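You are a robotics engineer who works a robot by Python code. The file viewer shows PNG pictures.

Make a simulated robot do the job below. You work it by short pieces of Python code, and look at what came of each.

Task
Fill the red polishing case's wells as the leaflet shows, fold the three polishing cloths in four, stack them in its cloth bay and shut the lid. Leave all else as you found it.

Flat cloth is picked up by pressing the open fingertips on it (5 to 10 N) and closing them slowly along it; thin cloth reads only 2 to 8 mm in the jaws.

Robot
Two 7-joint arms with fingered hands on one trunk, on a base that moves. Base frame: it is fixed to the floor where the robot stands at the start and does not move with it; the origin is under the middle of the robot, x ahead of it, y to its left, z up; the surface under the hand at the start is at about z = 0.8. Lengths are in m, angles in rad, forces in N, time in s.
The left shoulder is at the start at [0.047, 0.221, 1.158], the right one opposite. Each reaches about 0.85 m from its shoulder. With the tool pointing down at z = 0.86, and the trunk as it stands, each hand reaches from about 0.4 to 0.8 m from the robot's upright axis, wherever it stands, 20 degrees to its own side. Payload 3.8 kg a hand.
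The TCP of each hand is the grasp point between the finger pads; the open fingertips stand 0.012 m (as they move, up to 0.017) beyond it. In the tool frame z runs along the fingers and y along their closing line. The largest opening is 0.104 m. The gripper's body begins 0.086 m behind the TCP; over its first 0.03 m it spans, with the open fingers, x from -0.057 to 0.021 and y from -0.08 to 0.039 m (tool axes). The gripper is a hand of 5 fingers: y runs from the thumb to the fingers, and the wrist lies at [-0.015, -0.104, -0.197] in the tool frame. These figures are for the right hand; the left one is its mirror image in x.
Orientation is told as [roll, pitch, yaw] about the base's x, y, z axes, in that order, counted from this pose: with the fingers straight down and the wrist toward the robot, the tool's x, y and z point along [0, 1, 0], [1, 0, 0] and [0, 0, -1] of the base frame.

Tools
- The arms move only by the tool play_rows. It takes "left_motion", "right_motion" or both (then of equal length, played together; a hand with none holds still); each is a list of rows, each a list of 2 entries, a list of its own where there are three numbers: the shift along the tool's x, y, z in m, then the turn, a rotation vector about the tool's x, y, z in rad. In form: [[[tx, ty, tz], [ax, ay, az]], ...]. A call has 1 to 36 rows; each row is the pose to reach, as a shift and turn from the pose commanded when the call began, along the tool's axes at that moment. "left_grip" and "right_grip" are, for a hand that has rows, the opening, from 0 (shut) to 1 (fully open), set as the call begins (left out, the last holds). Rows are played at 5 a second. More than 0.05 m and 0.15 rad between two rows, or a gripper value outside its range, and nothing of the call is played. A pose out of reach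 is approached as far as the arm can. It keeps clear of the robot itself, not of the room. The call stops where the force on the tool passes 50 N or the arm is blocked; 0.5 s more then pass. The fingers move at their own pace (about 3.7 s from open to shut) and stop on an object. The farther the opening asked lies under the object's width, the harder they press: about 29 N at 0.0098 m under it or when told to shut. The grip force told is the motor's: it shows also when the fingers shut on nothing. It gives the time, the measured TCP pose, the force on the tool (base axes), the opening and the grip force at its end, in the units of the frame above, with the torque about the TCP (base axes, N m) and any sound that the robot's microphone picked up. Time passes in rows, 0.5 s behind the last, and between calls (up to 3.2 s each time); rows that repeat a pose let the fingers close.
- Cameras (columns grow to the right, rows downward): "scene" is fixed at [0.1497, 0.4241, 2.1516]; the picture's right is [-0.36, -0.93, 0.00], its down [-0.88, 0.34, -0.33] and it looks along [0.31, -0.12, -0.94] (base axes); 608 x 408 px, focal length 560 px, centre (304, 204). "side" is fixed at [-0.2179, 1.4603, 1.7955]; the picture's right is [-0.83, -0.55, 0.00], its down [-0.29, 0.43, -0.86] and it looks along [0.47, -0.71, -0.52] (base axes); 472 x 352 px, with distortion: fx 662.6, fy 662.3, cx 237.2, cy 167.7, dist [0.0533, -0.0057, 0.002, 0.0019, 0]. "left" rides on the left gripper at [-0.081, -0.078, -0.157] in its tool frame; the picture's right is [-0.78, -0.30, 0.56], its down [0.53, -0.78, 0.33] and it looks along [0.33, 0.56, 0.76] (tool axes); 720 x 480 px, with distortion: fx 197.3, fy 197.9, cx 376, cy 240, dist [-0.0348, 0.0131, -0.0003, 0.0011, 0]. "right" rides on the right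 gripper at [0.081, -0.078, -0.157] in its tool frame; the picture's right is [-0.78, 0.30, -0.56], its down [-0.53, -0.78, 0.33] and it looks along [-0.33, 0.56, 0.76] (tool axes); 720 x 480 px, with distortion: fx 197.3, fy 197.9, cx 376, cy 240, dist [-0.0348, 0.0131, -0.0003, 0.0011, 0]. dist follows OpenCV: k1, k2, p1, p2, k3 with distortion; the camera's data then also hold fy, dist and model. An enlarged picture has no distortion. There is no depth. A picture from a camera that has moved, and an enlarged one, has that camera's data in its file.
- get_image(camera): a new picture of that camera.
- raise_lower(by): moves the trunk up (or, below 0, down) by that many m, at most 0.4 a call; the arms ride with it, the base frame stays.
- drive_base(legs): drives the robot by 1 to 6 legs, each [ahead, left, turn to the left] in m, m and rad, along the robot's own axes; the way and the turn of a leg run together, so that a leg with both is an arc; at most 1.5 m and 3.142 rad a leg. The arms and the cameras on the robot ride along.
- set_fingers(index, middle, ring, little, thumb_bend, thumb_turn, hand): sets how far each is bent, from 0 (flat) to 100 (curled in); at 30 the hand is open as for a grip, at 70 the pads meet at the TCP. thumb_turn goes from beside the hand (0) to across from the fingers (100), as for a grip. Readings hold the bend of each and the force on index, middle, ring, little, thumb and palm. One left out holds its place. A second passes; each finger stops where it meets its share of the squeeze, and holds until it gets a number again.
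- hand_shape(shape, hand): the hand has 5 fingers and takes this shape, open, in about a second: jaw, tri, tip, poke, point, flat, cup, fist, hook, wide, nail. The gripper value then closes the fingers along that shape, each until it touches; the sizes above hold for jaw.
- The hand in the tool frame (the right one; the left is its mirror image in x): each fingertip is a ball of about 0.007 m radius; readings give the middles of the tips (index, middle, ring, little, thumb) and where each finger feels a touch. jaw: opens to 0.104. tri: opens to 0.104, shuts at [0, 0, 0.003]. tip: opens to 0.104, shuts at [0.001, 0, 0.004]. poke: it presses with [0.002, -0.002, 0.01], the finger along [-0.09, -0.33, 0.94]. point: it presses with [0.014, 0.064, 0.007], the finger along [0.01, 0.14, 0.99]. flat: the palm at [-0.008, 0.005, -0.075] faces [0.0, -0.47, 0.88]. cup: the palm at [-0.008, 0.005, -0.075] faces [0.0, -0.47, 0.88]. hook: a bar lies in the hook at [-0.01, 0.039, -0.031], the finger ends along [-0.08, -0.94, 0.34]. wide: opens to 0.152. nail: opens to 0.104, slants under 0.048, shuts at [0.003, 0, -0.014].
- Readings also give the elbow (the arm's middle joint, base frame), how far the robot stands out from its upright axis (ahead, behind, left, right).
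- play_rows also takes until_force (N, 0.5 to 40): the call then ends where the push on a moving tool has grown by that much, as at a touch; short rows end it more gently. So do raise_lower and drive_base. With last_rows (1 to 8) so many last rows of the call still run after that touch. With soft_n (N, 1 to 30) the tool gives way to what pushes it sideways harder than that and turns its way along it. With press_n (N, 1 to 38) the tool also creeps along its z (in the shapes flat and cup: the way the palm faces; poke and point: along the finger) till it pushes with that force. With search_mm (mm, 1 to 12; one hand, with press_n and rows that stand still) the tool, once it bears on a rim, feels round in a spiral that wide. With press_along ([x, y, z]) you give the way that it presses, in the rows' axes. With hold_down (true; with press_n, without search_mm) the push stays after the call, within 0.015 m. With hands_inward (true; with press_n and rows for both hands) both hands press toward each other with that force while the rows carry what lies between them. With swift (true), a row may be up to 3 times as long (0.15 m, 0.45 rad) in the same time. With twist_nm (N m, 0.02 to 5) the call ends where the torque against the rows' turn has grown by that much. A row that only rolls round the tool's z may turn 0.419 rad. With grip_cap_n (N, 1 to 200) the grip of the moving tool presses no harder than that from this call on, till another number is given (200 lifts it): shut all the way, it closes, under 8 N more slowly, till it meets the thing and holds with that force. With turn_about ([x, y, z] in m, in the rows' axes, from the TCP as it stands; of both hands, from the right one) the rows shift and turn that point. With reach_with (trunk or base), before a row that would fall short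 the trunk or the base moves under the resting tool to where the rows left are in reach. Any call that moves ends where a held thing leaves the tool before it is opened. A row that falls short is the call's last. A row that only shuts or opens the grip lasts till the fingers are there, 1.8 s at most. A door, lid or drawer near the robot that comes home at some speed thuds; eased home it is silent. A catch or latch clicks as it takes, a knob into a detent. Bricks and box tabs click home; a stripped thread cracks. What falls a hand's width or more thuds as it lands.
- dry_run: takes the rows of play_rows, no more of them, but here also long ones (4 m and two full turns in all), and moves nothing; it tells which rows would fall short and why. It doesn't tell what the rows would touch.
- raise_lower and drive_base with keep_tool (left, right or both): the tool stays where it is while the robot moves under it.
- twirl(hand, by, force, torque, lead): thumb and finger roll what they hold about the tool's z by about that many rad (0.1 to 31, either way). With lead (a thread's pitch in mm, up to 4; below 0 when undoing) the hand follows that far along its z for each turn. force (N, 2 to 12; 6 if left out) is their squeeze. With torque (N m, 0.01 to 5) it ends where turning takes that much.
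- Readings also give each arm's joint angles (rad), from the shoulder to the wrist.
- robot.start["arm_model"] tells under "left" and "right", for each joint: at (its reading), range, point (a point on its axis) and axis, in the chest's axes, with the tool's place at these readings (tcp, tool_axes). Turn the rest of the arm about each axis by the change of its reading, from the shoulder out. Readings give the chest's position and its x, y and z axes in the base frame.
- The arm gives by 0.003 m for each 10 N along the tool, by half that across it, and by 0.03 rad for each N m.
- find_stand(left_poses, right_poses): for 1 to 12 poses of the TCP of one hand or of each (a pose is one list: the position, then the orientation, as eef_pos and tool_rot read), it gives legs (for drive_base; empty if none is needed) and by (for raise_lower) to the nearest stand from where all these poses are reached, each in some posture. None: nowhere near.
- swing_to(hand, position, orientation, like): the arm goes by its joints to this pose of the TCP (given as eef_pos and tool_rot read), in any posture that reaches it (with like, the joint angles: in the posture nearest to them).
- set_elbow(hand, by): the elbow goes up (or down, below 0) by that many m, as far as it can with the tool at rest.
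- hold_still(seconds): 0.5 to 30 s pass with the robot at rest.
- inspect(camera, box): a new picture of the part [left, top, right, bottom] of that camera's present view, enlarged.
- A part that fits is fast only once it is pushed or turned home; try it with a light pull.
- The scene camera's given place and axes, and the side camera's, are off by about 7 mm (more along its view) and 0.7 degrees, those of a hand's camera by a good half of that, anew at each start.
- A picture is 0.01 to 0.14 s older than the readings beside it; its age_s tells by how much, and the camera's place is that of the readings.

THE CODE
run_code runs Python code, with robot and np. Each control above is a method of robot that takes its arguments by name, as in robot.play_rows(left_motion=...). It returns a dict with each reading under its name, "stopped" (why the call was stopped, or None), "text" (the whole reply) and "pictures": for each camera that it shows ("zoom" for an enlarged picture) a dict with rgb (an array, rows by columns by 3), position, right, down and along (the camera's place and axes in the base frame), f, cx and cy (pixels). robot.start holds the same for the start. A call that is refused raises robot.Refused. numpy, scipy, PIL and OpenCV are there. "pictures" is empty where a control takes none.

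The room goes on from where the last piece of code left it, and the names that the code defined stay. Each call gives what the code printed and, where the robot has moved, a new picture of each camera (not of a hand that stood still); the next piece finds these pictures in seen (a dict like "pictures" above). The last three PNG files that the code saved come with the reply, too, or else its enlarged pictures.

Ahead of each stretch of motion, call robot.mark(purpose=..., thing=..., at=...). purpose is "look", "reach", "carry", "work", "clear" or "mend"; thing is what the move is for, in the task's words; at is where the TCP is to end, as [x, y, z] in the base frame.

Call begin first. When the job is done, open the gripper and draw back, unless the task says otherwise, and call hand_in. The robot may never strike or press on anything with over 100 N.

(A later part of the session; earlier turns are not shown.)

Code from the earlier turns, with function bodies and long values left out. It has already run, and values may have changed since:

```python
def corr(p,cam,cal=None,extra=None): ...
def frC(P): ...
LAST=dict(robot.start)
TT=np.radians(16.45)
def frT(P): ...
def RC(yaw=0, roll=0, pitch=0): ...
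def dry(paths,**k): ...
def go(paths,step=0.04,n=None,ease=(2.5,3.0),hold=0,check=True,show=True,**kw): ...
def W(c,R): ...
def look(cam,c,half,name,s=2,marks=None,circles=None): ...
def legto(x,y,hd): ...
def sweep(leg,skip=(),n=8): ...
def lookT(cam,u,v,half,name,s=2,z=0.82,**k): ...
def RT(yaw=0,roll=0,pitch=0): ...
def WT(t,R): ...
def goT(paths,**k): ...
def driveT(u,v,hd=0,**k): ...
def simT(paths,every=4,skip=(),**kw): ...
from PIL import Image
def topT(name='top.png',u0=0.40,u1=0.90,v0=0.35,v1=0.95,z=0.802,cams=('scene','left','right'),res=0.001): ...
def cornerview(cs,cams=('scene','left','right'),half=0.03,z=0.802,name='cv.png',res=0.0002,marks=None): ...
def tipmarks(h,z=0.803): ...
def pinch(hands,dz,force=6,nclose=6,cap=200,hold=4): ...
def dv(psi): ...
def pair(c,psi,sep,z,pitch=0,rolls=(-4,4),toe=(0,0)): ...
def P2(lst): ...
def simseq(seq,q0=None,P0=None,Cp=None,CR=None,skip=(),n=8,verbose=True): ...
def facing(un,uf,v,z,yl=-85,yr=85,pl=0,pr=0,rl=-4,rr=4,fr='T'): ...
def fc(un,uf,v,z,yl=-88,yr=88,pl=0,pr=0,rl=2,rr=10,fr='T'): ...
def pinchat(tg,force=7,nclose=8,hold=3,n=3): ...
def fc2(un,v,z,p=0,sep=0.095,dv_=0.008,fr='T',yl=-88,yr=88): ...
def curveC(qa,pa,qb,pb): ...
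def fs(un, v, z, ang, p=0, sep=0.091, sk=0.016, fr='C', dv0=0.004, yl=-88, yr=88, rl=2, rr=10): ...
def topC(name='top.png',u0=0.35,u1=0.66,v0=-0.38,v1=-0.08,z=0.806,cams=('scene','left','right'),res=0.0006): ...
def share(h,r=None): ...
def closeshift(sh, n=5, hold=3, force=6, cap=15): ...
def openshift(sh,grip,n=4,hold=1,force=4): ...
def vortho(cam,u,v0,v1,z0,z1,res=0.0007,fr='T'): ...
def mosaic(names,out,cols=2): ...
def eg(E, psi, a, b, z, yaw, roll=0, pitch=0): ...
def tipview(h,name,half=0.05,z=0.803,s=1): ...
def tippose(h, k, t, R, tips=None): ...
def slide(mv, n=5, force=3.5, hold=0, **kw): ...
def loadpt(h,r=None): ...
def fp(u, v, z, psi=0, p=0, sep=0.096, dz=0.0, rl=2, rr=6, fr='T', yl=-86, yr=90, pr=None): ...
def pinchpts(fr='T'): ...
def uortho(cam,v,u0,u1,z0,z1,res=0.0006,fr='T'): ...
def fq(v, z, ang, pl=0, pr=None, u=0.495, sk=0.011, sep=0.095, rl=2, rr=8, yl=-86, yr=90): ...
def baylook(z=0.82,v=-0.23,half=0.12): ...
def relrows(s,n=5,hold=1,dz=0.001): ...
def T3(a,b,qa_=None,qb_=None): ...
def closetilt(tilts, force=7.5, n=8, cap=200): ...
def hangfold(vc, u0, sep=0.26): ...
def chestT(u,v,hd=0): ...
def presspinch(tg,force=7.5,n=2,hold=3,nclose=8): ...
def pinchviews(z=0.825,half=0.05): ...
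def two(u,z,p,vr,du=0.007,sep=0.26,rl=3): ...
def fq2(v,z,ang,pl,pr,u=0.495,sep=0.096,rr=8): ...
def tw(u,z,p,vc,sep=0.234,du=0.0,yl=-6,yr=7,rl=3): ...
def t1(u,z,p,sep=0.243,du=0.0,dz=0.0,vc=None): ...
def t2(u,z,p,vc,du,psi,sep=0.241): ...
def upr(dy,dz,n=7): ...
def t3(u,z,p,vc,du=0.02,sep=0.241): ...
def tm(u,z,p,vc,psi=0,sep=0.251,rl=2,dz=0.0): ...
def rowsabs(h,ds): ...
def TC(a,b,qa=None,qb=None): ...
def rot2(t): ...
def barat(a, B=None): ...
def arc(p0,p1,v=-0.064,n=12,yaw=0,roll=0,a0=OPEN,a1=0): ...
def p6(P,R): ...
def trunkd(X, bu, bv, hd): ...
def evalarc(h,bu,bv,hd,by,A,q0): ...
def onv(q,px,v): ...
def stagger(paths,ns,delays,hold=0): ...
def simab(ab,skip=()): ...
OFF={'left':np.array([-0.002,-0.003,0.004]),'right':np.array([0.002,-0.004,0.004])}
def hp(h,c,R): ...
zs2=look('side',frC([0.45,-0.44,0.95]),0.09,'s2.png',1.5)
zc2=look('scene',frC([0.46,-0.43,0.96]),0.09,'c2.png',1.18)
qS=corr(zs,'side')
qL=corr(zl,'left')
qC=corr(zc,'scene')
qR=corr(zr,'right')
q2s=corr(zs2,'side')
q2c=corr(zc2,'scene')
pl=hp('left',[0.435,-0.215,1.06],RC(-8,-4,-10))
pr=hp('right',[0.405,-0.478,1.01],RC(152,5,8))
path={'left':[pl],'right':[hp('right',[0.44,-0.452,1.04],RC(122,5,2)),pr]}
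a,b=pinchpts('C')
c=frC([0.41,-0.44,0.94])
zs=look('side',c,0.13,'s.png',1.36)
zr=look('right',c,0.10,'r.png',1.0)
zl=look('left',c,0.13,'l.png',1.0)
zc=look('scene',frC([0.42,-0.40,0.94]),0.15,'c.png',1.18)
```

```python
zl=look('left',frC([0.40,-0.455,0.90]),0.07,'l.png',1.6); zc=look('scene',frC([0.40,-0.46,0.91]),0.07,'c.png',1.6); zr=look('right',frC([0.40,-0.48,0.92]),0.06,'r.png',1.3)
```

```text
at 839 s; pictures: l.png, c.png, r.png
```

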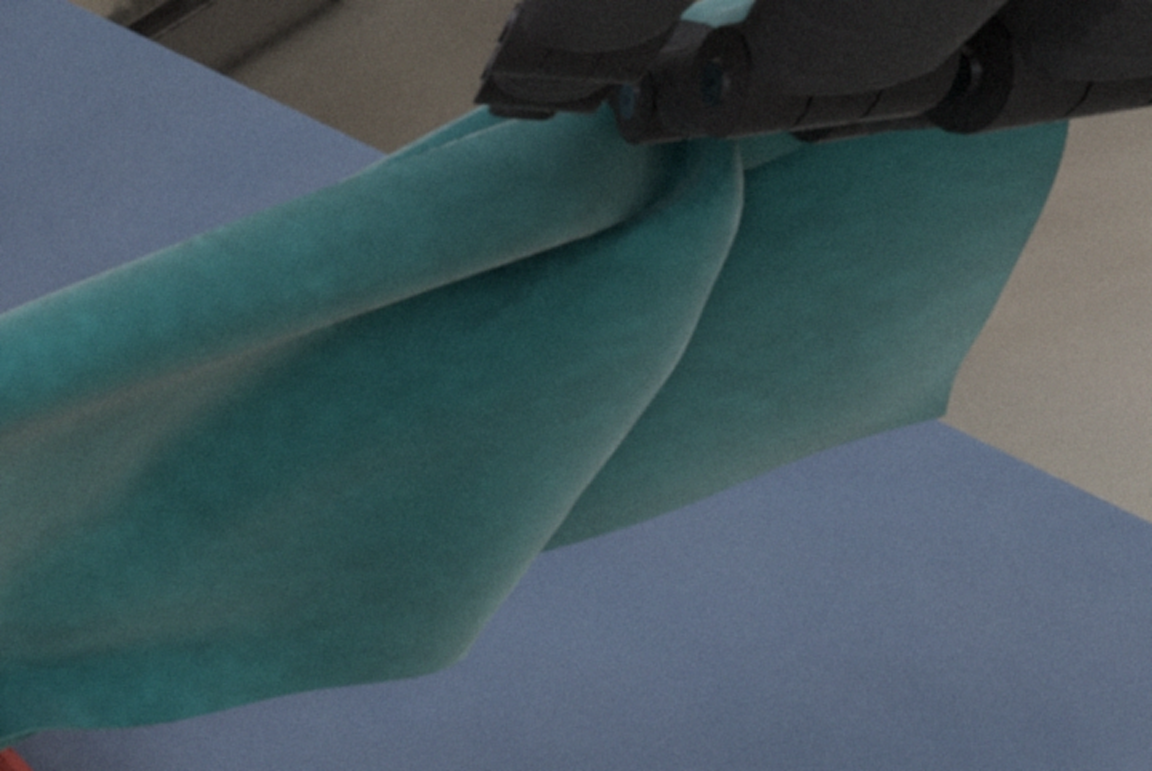

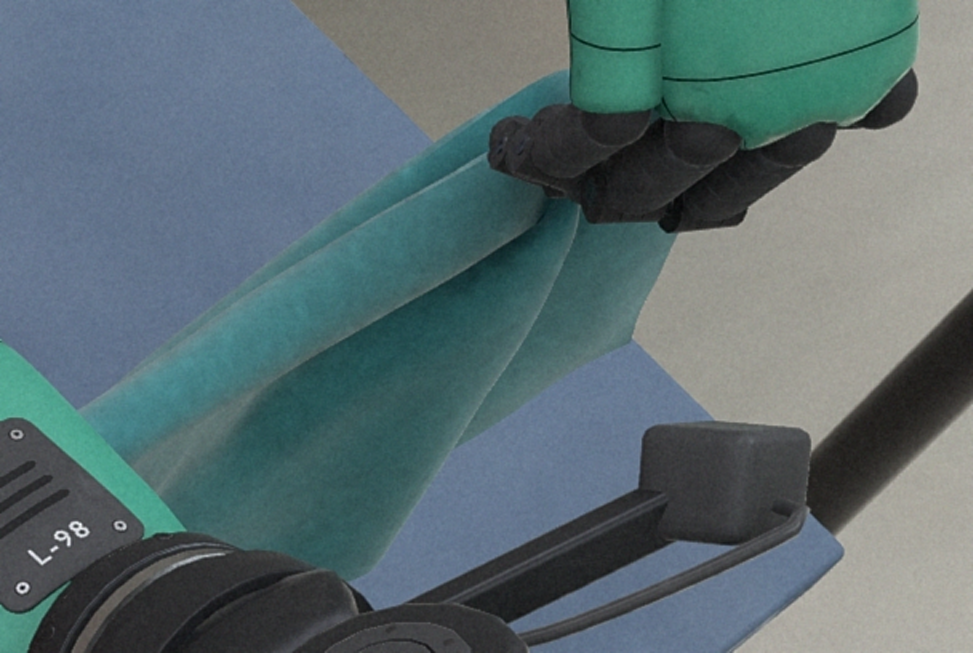

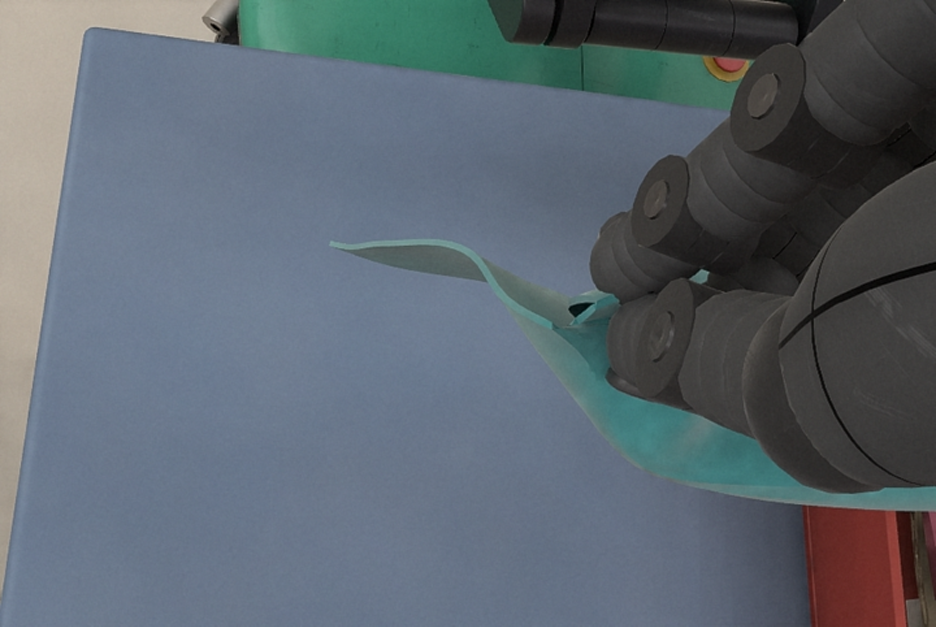

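```python
qL=corr(zl,'left'); qC=corr(zc,'scene'); qR=corr(zr,'right')
print('ridge bottom',TC((462,657),(368,570),qL,qC))
print('A',TC((946,415),(633,340),qL,qC),TC((946,415),(331,244),qL,qR))
zs=look('side',frC([0.41,-0.30,0.93]),0.12,'s.png',2.0); zl2=look('left',frC([0.41,-0.30,0.93]),0.11,'l.png',1.5); zc2=look('scene',frC([0.41,-0.30,0.93]),0.13,'c.png',1.5)
```

```text
ridge bottom (array([ 0.3787, -0.4179,  0.8617]), 0.0003)
A (array([ 0.3772, -0.526 ,  0.8561]), 0.0003) (array([ 0.3745, -0.5029,  0.8872]), 0.0017)
at 839 s; pictures: s.png, l.png, c.png
```

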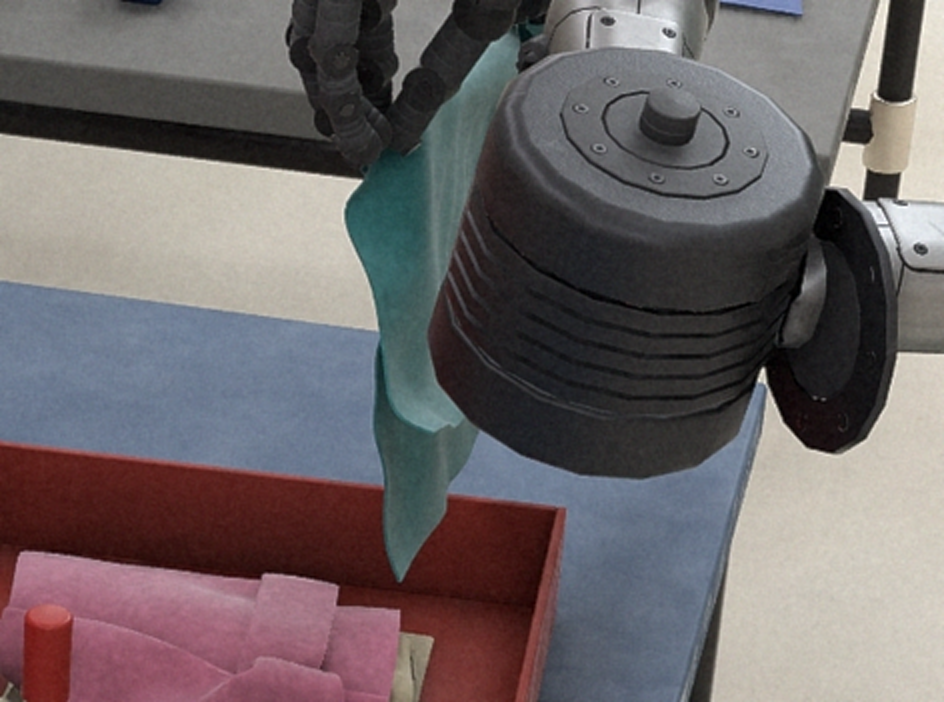

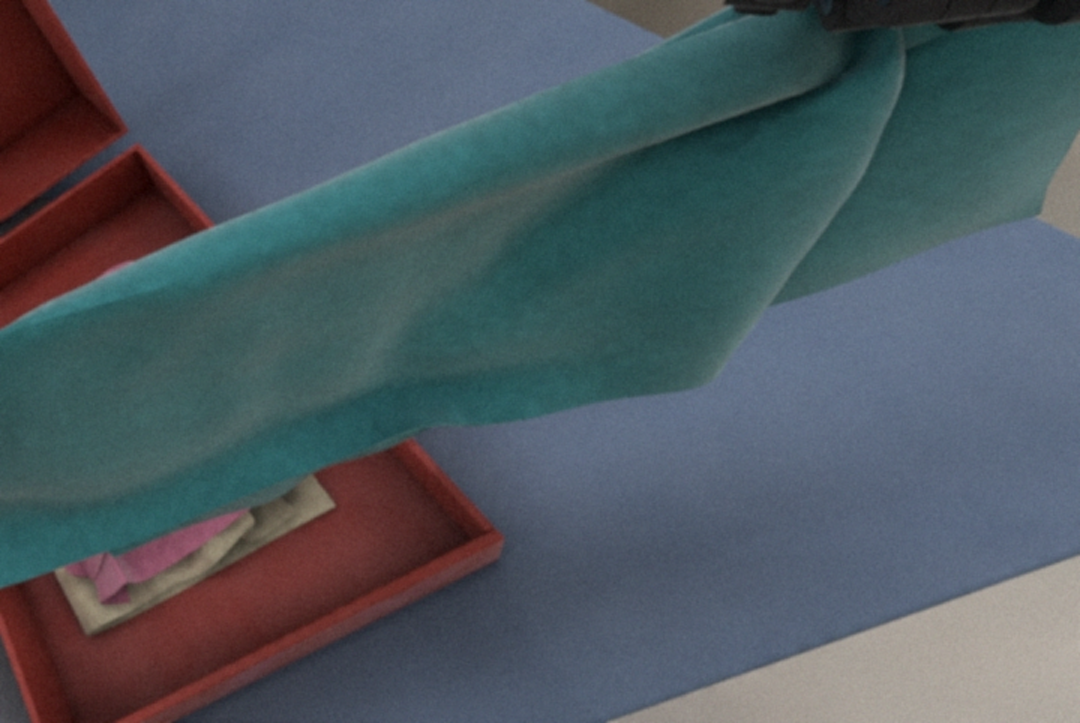

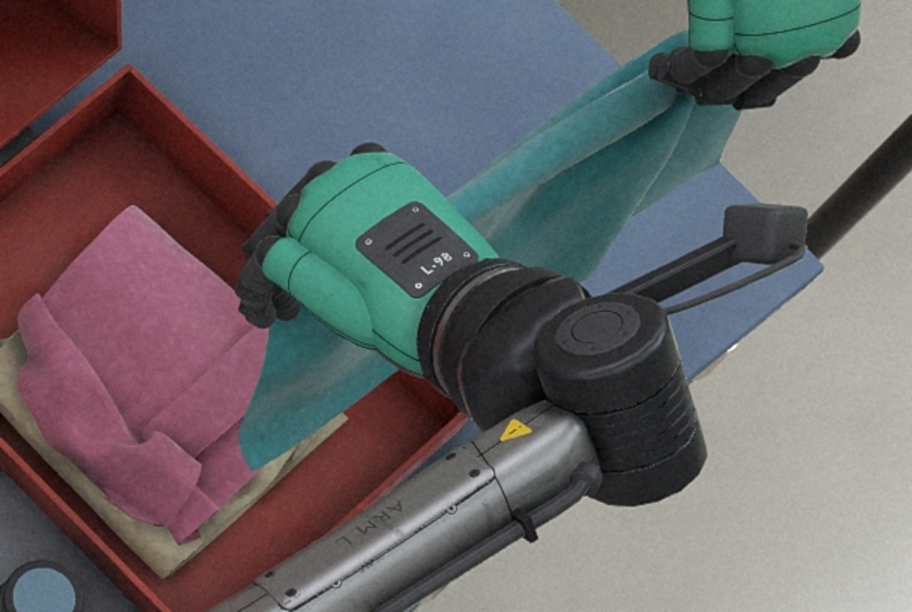

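```python
c=frC([0.405,-0.47,1.0])
zl=look('left',c,0.04,'l.png',1.4); zc=look('scene',c,0.045,'c.png',1.5); zr=look('right',c,0.03,'r.png',1.4)
```

```text
at 839 s; pictures: l.png, c.png, r.png
```

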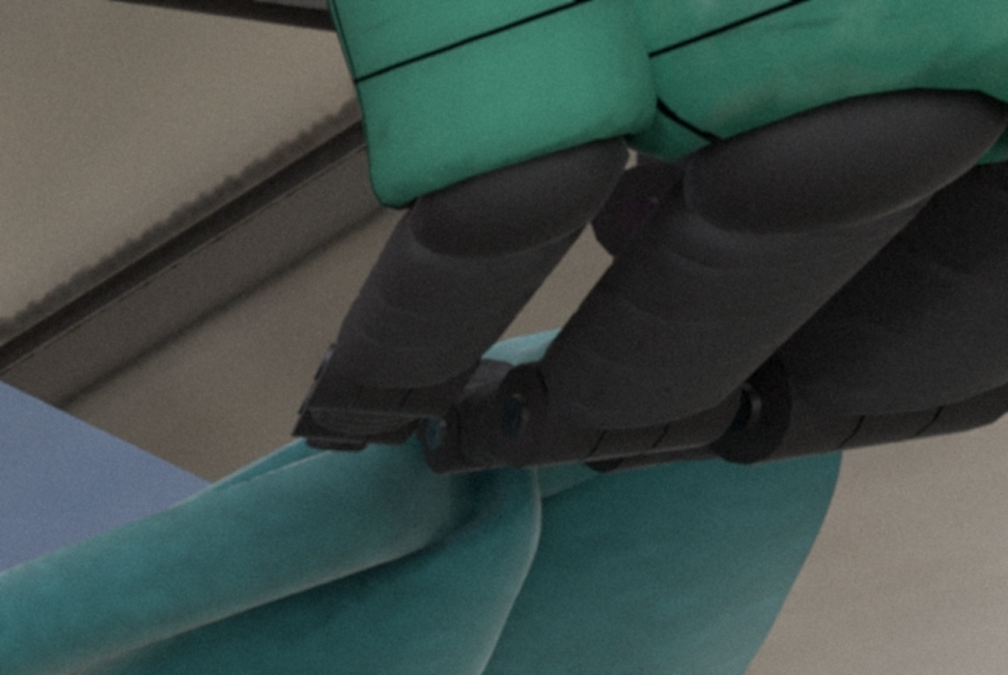

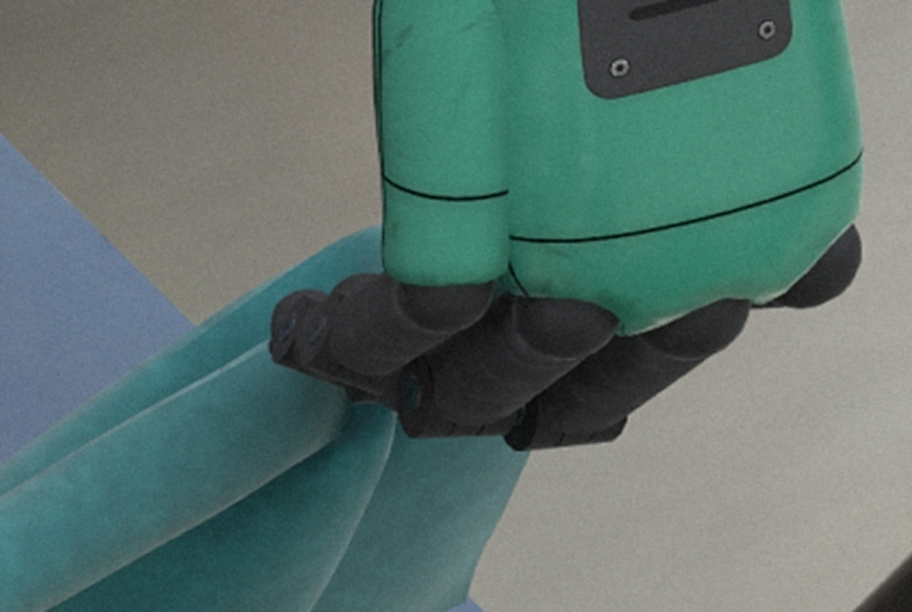

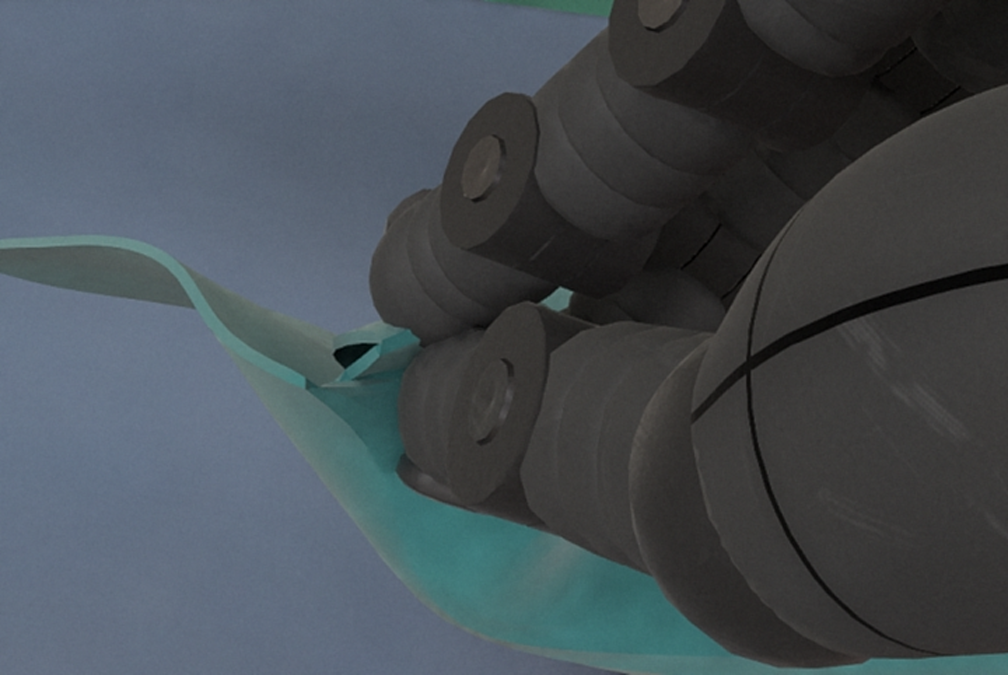

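```python
pl=hp('left',[0.45,-0.203,1.115],RC(-6,-3,-14)); pr=hp('right',[0.44,-0.466,1.095],RC(102,6,-10))
path={'left':[pl],'right':[hp('right',[0.42,-0.474,1.05],RC(128,5,0)),pr]}
simT(path,step=0.04)
robot.mark(purpose='mend',thing='teal polishing cloth (to the free bench, to square its first fold)',at=frT([0.66,0.70,0.83]).tolist())
r=go(path,step=0.04)
print(pinchpts('C'),LAST['left_fingertips'],LAST['right_fingertips'])
b=frT([0.06,0.73,0]); leg=legto(b[0],b[1],TT); print(leg); sweep(leg,n=6)
c=frC([0.44,-0.35,1.0])
zs=look('side',c,0.15,'s.png',1.36); zr=look('right',frC([0.44,-0.45,1.0]),0.10,'r.png',1.0); zl=look('left',c,0.14,'l.png',1.0); zc=look('scene',c,0.16,'c.png',1.18)
mosaic(['l.png','r.png','s.png','c.png'],'m.png')
```

```text
sim rows 11 err 0.000 room (0.238, 'left', 0, 'penR', 'hand') hands (0.15, 0, 'cam', 'hand') {'left': array([ 1.87,  0.52, -1.3 ,  2.19,  1.  , -1.7 ,  1.49]), 'right': array([ 1.74,  1.18, -1.29,  1.52,  2.41, -1.77, -1.18])}
t=841.5 stopped=None
 left C[ 0.4521 -0.2005  1.12  ] rot[ -3.4 -13.9  -5.3] F[0.0, -0.4, 0.1] w=0.0000 ff=8.5 elbC[0.33  0.159 1.213] q[ 1.88  0.52 -1.3   2.19  1.01 -1.7   1.5 ]
 right C[ 0.4409 -0.4618  1.0998] rot[  6.  -10.1 100.8] F[-0.7, 0.8, 0.1] w=0.0000 ff=8.1 elbC[ 0.198 -0.663  1.169] q[ 1.72  1.19 -1.26  1.53  2.41 -1.76 -1.17]
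  * left joints allow a turn about the tool's z of: [4.189, -2.269]
  * right joints allow a turn about the tool's z of: [4.189, -0.524]
  * stops so far: 2, the hardest at 89 N
[array([ 0.4499, -0.2026,  1.1155]), array([ 0.4392, -0.4655,  1.0954])] [[-0.0075, 0.0036, 0.0056], [0.0107, 0.0002, 0.0027], [0.0267, 0.0006, 0.0005], [0.0426, 0.0014, -0.0127], [0.0006, -0.0086, 0.0036]] [[0.0084, 0.0014, 0.004], [-0.0117, 0.0014, 0.0043], [-0.0278, 0.0002, -0.0002], [-0.0435, 0.0022, -0.0123], [-0.0003, -0.0074, 0.0037]]
[0.04852097368483778, 0.9066980389782118, -0.044893338046932796]
0.17 [ 0.034 -0.026] leg 0.247 [('left', array([ 0.46, -0.05,  1.12]), [('lid', 0.205, 'fing'), ('penR', 0.234, 'fing')]), ('right', array([ 0.45, -0.31,  1.1 ]), [('lid', 0.205, 'fing'), ('case', 0.262, 'thumb')])]
0.33 [0.037 0.125] leg 0.382 [('left', array([0.47, 0.09, 1.12]), [('lid', 0.195, 'fing'), ('by', 0.231, 'fing')]), ('right', array([ 0.46, -0.17,  1.1 ]), [('lid', 0.196, 'fing'), ('penR', 0.211, 'fing')])]
0.50 [0.041 0.276] leg 0.523 [('left', array([0.48, 0.24, 1.12]), [('lid', 0.188, 'fing'), ('by', 0.245, 'fing')]), ('right', array([ 0.47, -0.02,  1.1 ]), [('lid', 0.187, 'fing'), ('penR', 0.201, 'thumb')])]
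0.67 [0.046 0.428] leg 0.667 [('left', array([0.5 , 0.39, 1.12]), [('lid', 0.251, 'fing'), ('by', 0.316, 'fing')]), ('right', array([0.48, 0.13, 1.1 ]), [('lid', 0.176, 'fing'), ('by', 0.203, 'fing')])]
0.83 [0.052 0.579] leg 0.813 [('left', array([0.51, 0.54, 1.12]), [('table', 0.325, 'thumb'), ('lid', 0.362, 'fing')]), ('right', array([0.49, 0.28, 1.1 ]), [('lid', 0.17, 'hand'), ('by', 0.211, 'thumb')])]
1.00 [0.06 0.73] leg 0.960 [('left', array([0.53, 0.68, 1.12]), [('table', 0.325, 'thumb'), ('lid', 0.491, 'fing')]), ('right', array([0.5 , 0.42, 1.1 ]), [('lid', 0.188, 'wrist'), ('by', 0.282, 'thumb')])]
at 843 s; pictures: scene, right, left, side, l.png, c.png, m.png
```

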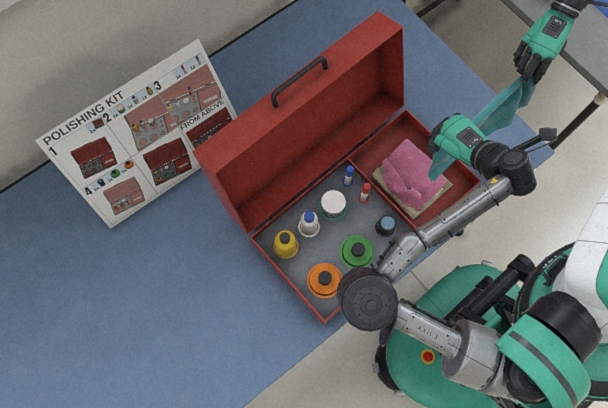

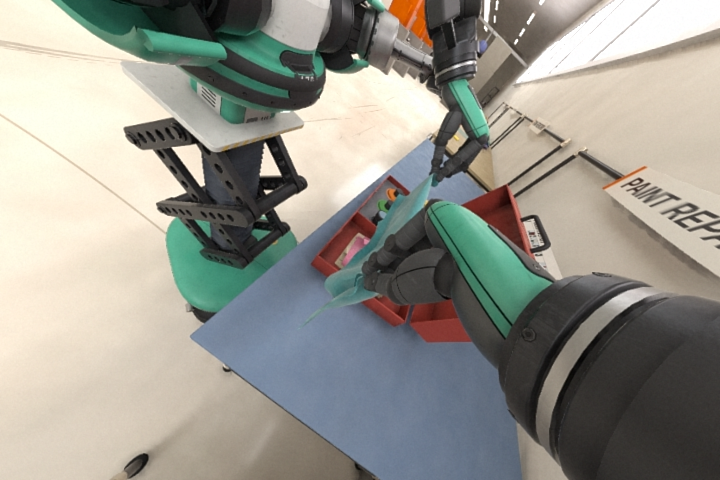

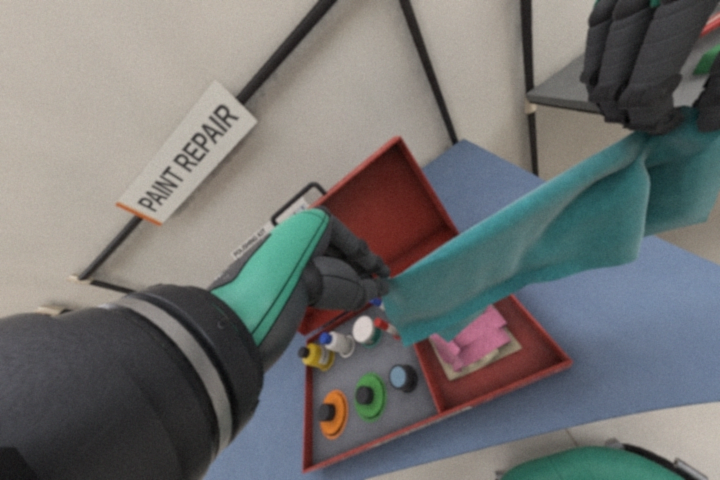

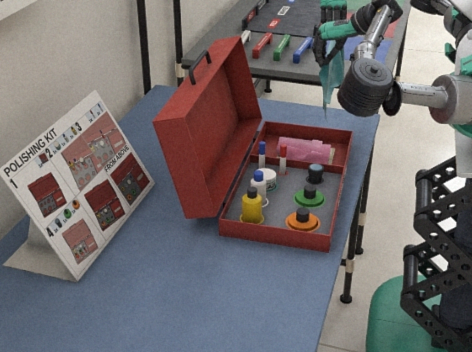

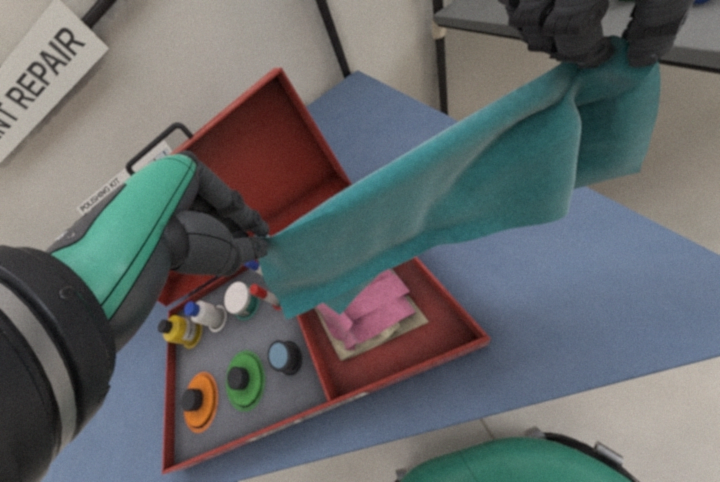

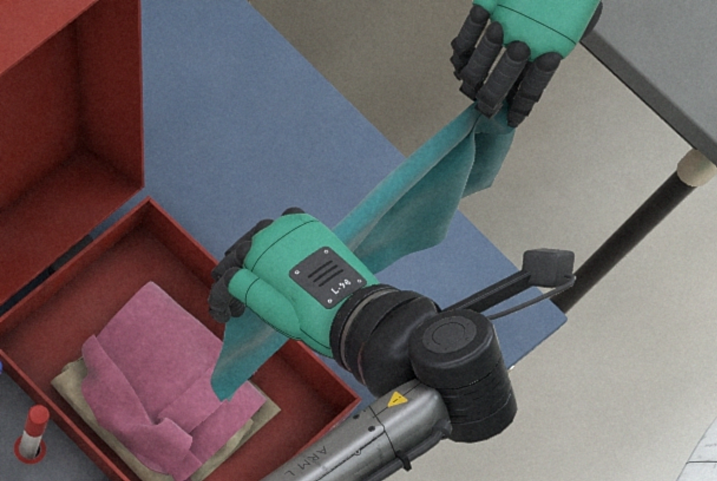

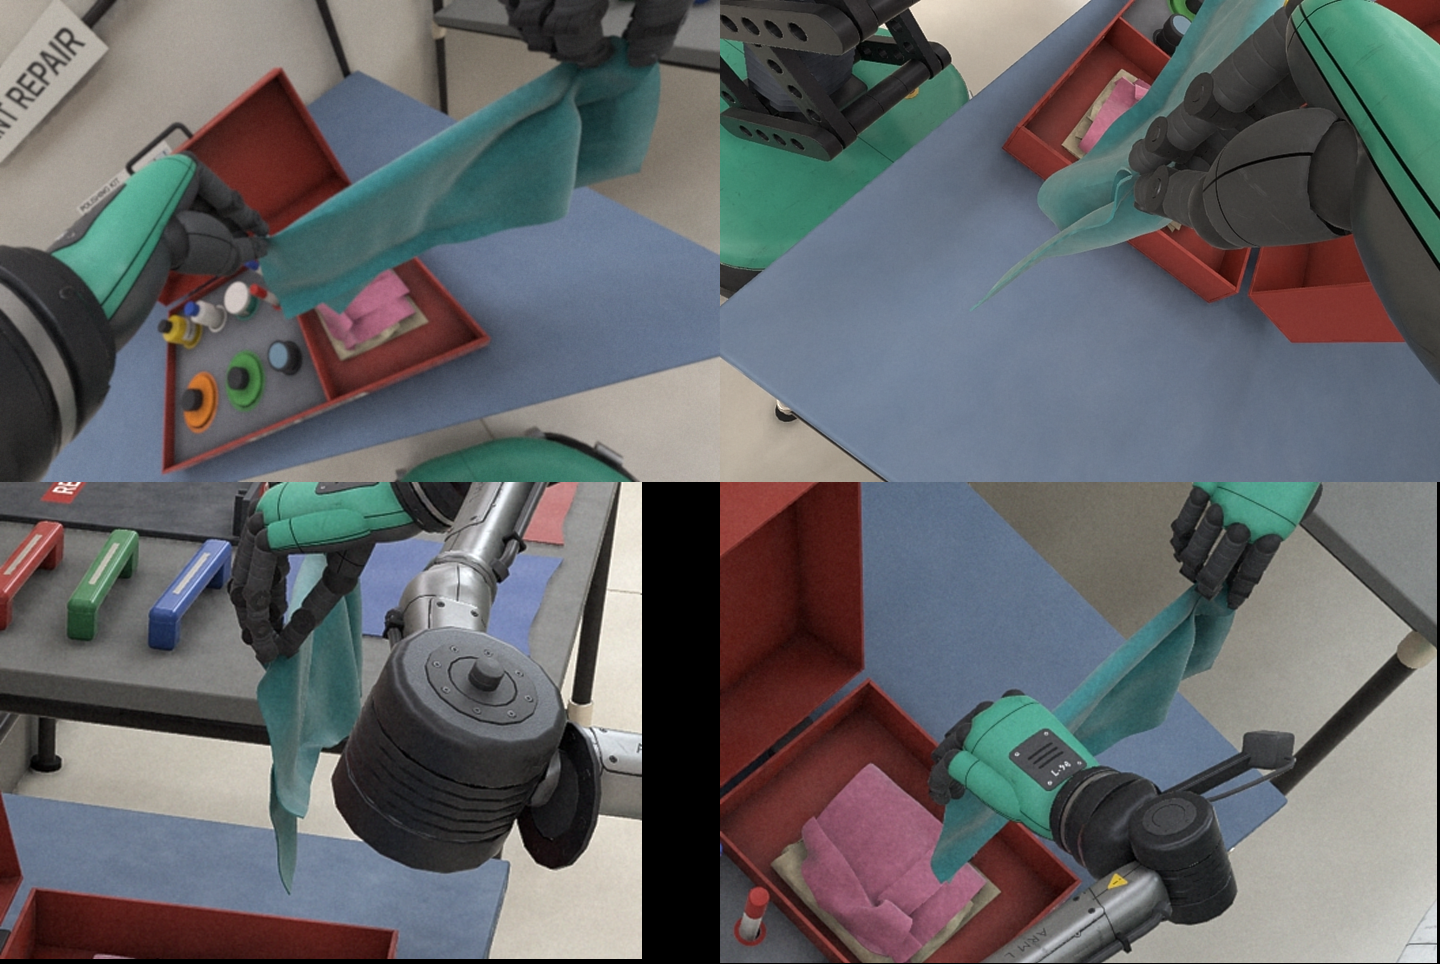

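```python
driveT(0.06,0.73)
print(pinchpts('T'),LAST['left_fingertips'],LAST['right_fingertips'])
def hpT(h,c,R): return (frT(c)-R@OFF[h],R)
LAY=[(hpT('left',[0.465,0.705,1.04],RT(-4,-3,-9)),hpT('right',[0.435,0.443,1.015],RT(108,6,-3))),
     (hpT('left',[0.462,0.705,0.985],RT(-3,-3,-6)),hpT('right',[0.425,0.443,0.955],RT(112,6,2))),
     (hpT('left',[0.515,0.705,0.925],RT(-2,-2,-4)),hpT('right',[0.475,0.443,0.905],RT(112,5,4))),
     (hpT('left',[0.585,0.705,0.87],RT(-2,-2,-2)),hpT('right',[0.535,0.445,0.86],RT(110,5,5))),
     (hpT('left',[0.655,0.705,0.828],RT(-2,-2,4)),hpT('right',[0.595,0.449,0.826],RT(105,5,5)))]
_=simseq([('l%d'%i,p) for i,p in enumerate(LAY)])
print(dry(P2(LAY),step=0.025)[:300])
```

```text
t=848.6 stopped=None
 left T[0.4967 0.7078 1.12  ] rot[ -3.3 -13.9  -5.9] F[-0.  -0.5  0.3] w=0.0000 ff=8.0 [0.0, 0.0, 0.0, 0.1, 0.0, 0.0] elb[0.38 1.07 1.21] q[ 1.88  0.52 -1.3   2.19  1.01 -1.7   1.5 ]
 right T[0.4839 0.4473 1.1001] rot[  5.9 -10.2 100.4] F[-0.5  1.   0.4] w=0.0000 ff=8.3 [0.1, 0.0, 0.0, 0.1, 0.0, 0.1] elb[0.24 0.25 1.17] q[ 1.72  1.18 -1.26  1.52  2.41 -1.77 -1.17]
  * stops so far: 2, the hardest at 89 N
base [0.0626 0.7285] -0.9801395314677728
[array([0.4945, 0.7058, 1.1155]), array([0.4821, 0.4436, 1.0957])] [[-0.0075, 0.0036, 0.0056], [0.0107, 0.0002, 0.0027], [0.0267, 0.0006, 0.0005], [0.0426, 0.0014, -0.0127], [0.0006, -0.0086, 0.0036]] [[0.0084, 0.0014, 0.004], [-0.0117, 0.0014, 0.0043], [-0.0278, 0.0002, -0.0002], [-0.0435, 0.0022, -0.0123], [-0.0003, -0.0074, 0.0037]]
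l0       err 0.000 (0.184, 'right', 'lid', 'wrist') (0.157, 'cam', 'hand') [ 1.78  0.51 -1.41  2.29  0.94 -1.72  1.65] [ 1.61  1.33 -1.33  1.8   2.29 -1.68 -1.29]
l1       err 0.000 (0.192, 'right', 'lid', 'wrist') (0.144, 'cam', 'hand') [ 1.69  0.51 -1.51  2.29  0.85 -1.68  1.7 ] [ 1.54  1.34 -1.39  1.89  2.16 -1.6  -1.37]
l2       err 0.000 (0.156, 'right', 'table', 'hand') (0.13, 'cam', 'hand') [ 1.61  0.5  -1.62  2.09  0.74 -1.52  1.63] [ 1.48  1.19 -1.44  1.7   2.06 -1.54 -1.47]
l3       err 0.000 (0.111, 'right', 'table', 'hand') (0.12, 'cam', 'hand') [ 1.54  0.44 -1.67  1.79  0.72 -1.31  1.5 ] [ 1.45  0.98 -1.47  1.39  2.02 -1.51 -1.55]
l4       err 0.000 (0.077, 'right', 'table', 'hand') (0.112, 'cam', 'hand') [ 1.5   0.3  -1.65  1.36  0.87 -1.12  1.25] [ 1.43  0.75 -1.48  1.    2.01 -1.5  -1.64]
every row is in reach (19 rows)
at 849 s; pictures: scene, right, left, side
```

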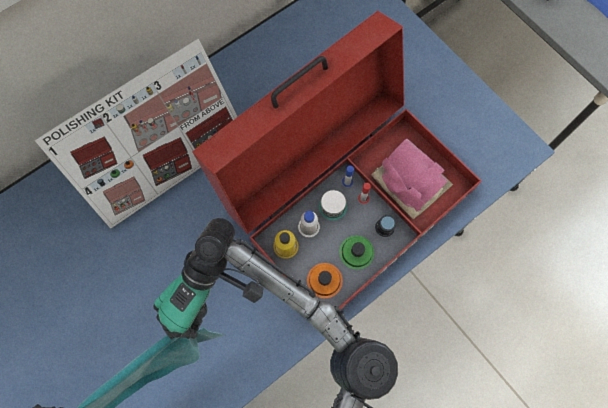

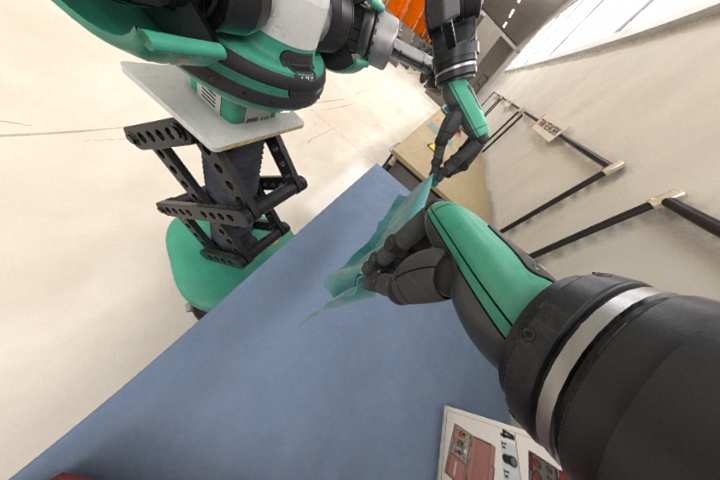

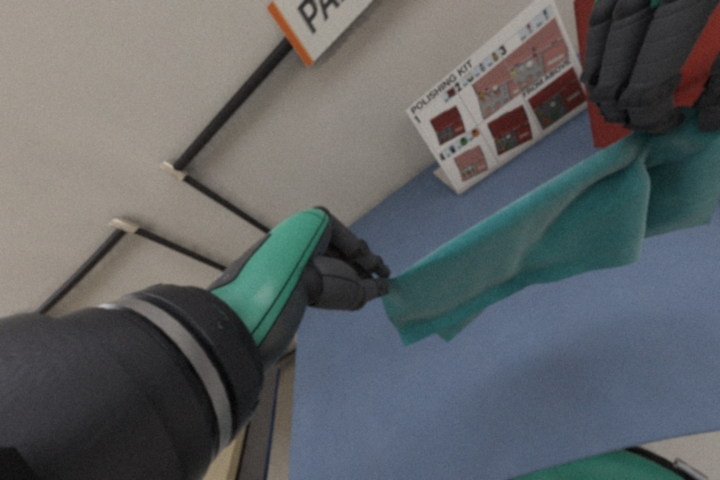

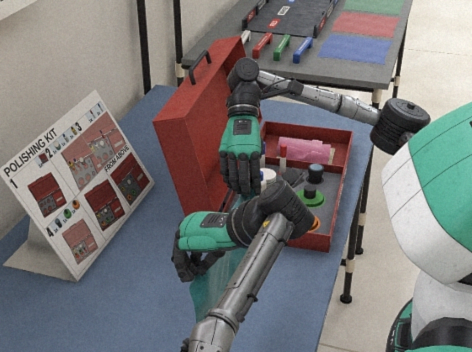

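```python
r=goT(P2(LAY),step=0.025,hold=1)
print(pinchpts('T'),LAST['left_fingertips'],LAST['right_fingertips'])
topT('top.png',0.40,0.72,0.38,0.78,z=0.803,res=0.0008)
lookT('left',0.55,0.62,0.15,'l.png',s=1,z=0.81); lookT('right',0.53,0.52,0.13,'r.png',s=1,z=0.81); lookT('scene',0.54,0.56,0.17,'c.png',s=1.18,z=0.81); lookT('side',0.54,0.50,0.12,'s.png',s=1.36,z=0.81)
mosaic(['l.png','r.png','s.png','c.png'],'m.png'); Image.open('top.png').save('top2.png')
```

```text
t=854.3 stopped=None
 left T[0.6585 0.7077 0.8317] rot[-2.1  3.8 -2.4] F[-0.3 -0.2  0.5] w=0.0000 ff=8.2 [0.0, 0.1, 0.0, 0.0, 0.1, 0.0] elb[0.4  1.01 1.09] q[ 1.48  0.3  -1.64  1.37  0.85 -1.13  1.24]
 right T[0.596  0.4541 0.8294] rot[  5.1   5.2 105.8] F[-0.5  1.1  0.6] w=0.0000 ff=7.6 [0.0, 0.0, 0.0, 0.1, 0.1, 0.1] elb[0.33 0.33 1.1 ] q[ 1.43  0.75 -1.48  1.    2.   -1.5  -1.64]
  * stops so far: 2, the hardest at 89 N
[array([0.6551, 0.7057, 0.828 ]), array([0.5949, 0.4493, 0.826 ])] [[-0.0075, 0.0036, 0.0056], [0.0107, 0.0002, 0.0027], [0.0273, -0.001, 0.0002], [0.0426, 0.0014, -0.0127], [0.0006, -0.0086, 0.0036]] [[0.0084, 0.0014, 0.004], [-0.0117, 0.0014, 0.0043], [-0.0273, -0.0018, 0.0005], [-0.0435, 0.0022, -0.0123], [-0.0003, -0.0074, 0.0037]]
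at 854 s; pictures: scene, right, left, side, s.png, m.png, top2.png
```

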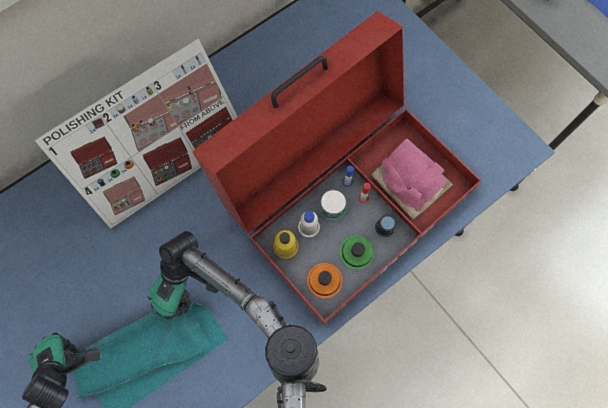

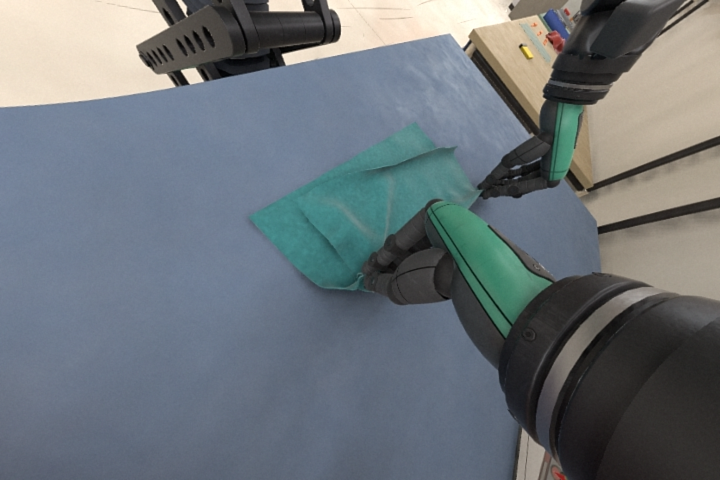

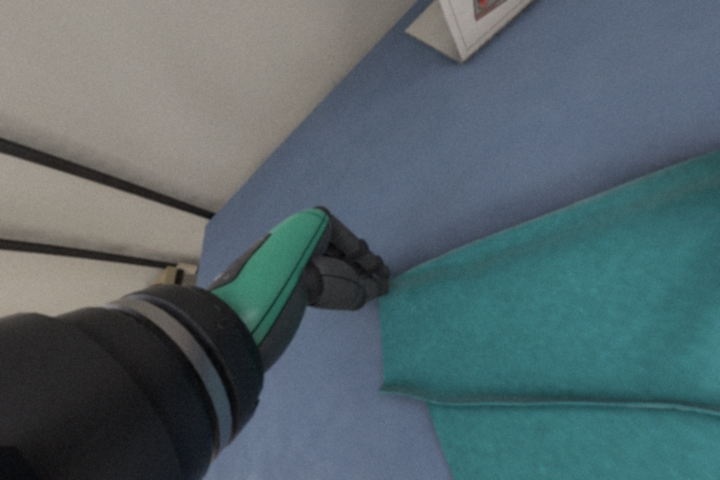

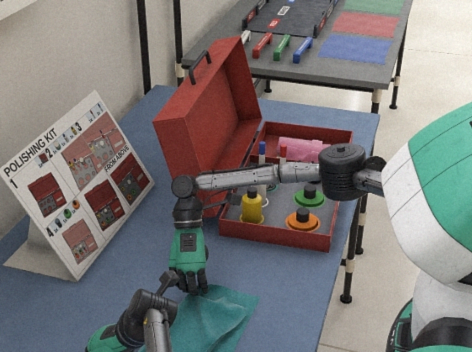

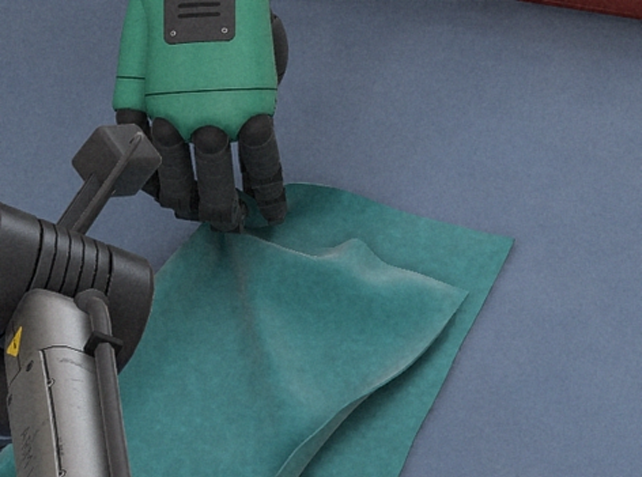

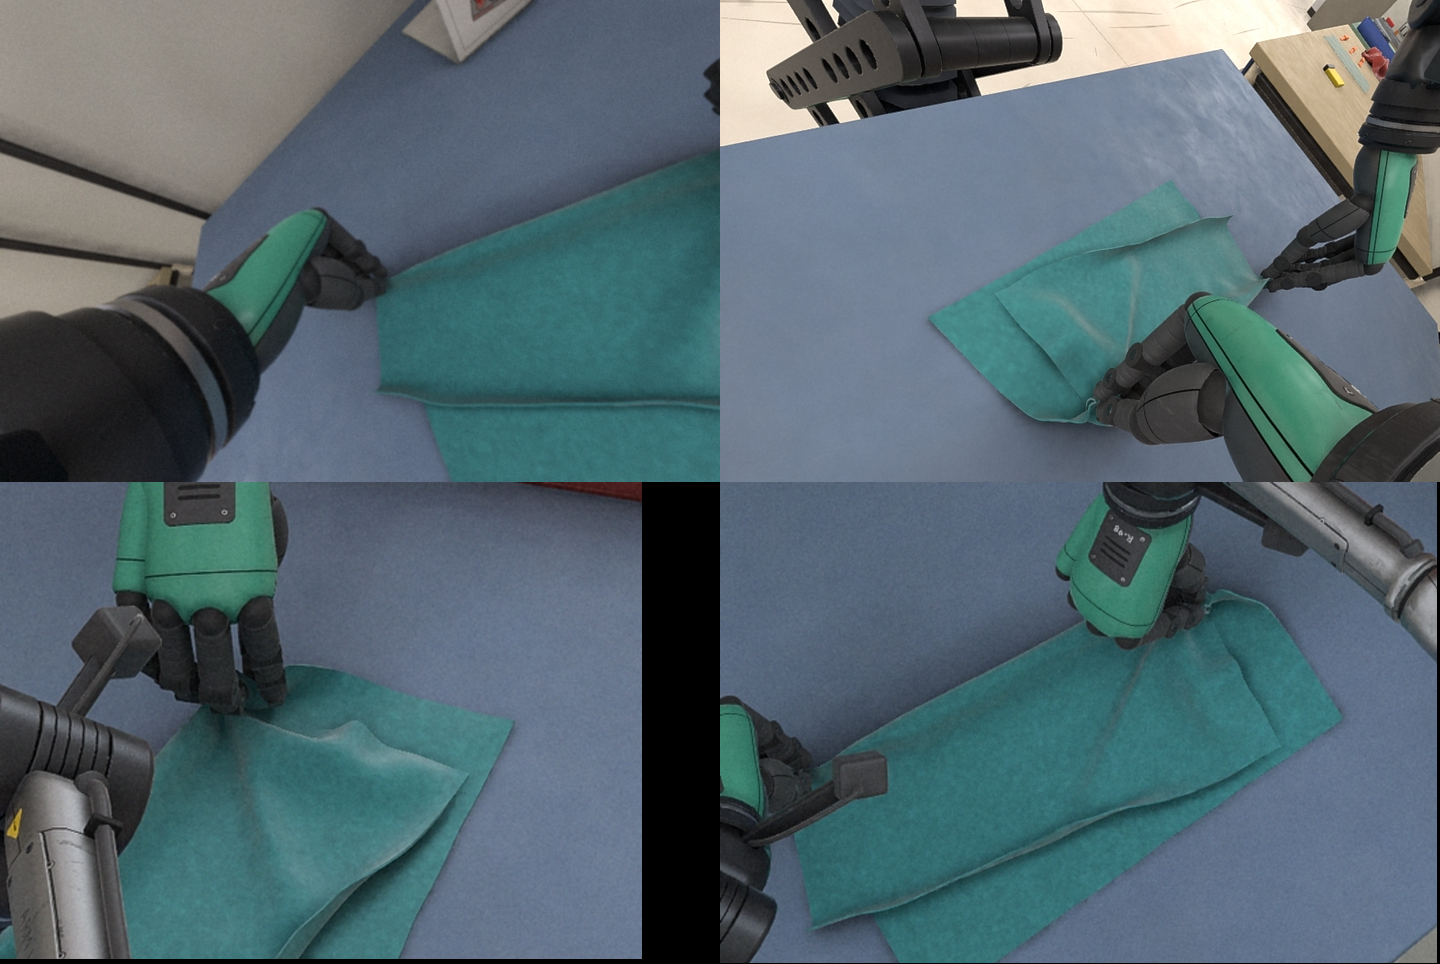

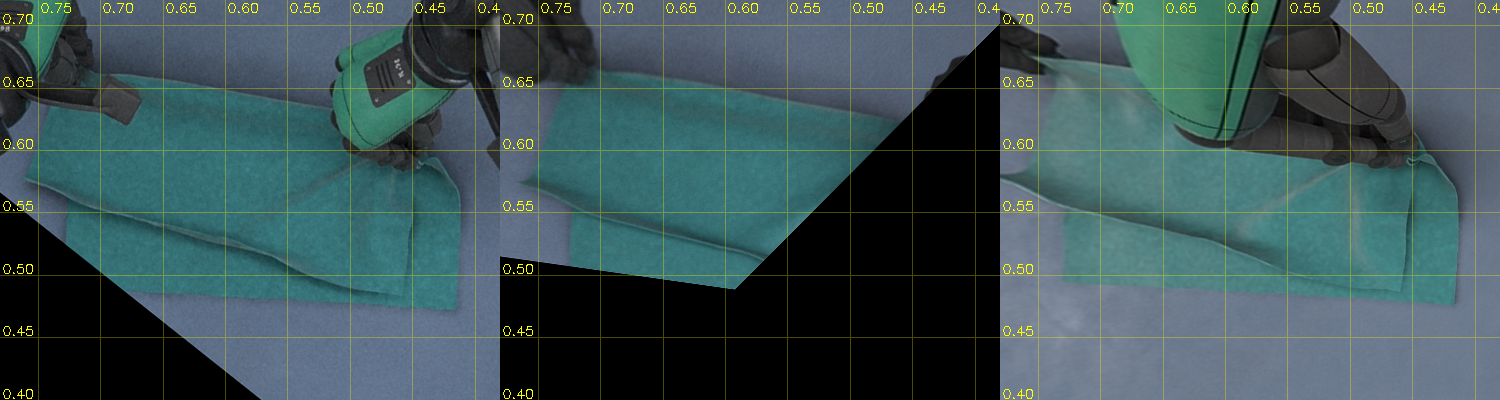

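```python
qa=lookT('left',0.555,0.73,0.06,'l.png',s=1,z=0.805); qb=lookT('right',0.54,0.73,0.07,'r.png',s=1,z=0.805); qc_=lookT('scene',0.57,0.72,0.06,'c.png',s=1.18,z=0.805)
mosaic(['l.png','r.png','c.png'],'m.png')
```

```text
at 854 s; pictures: r.png, c.png, m.png
```

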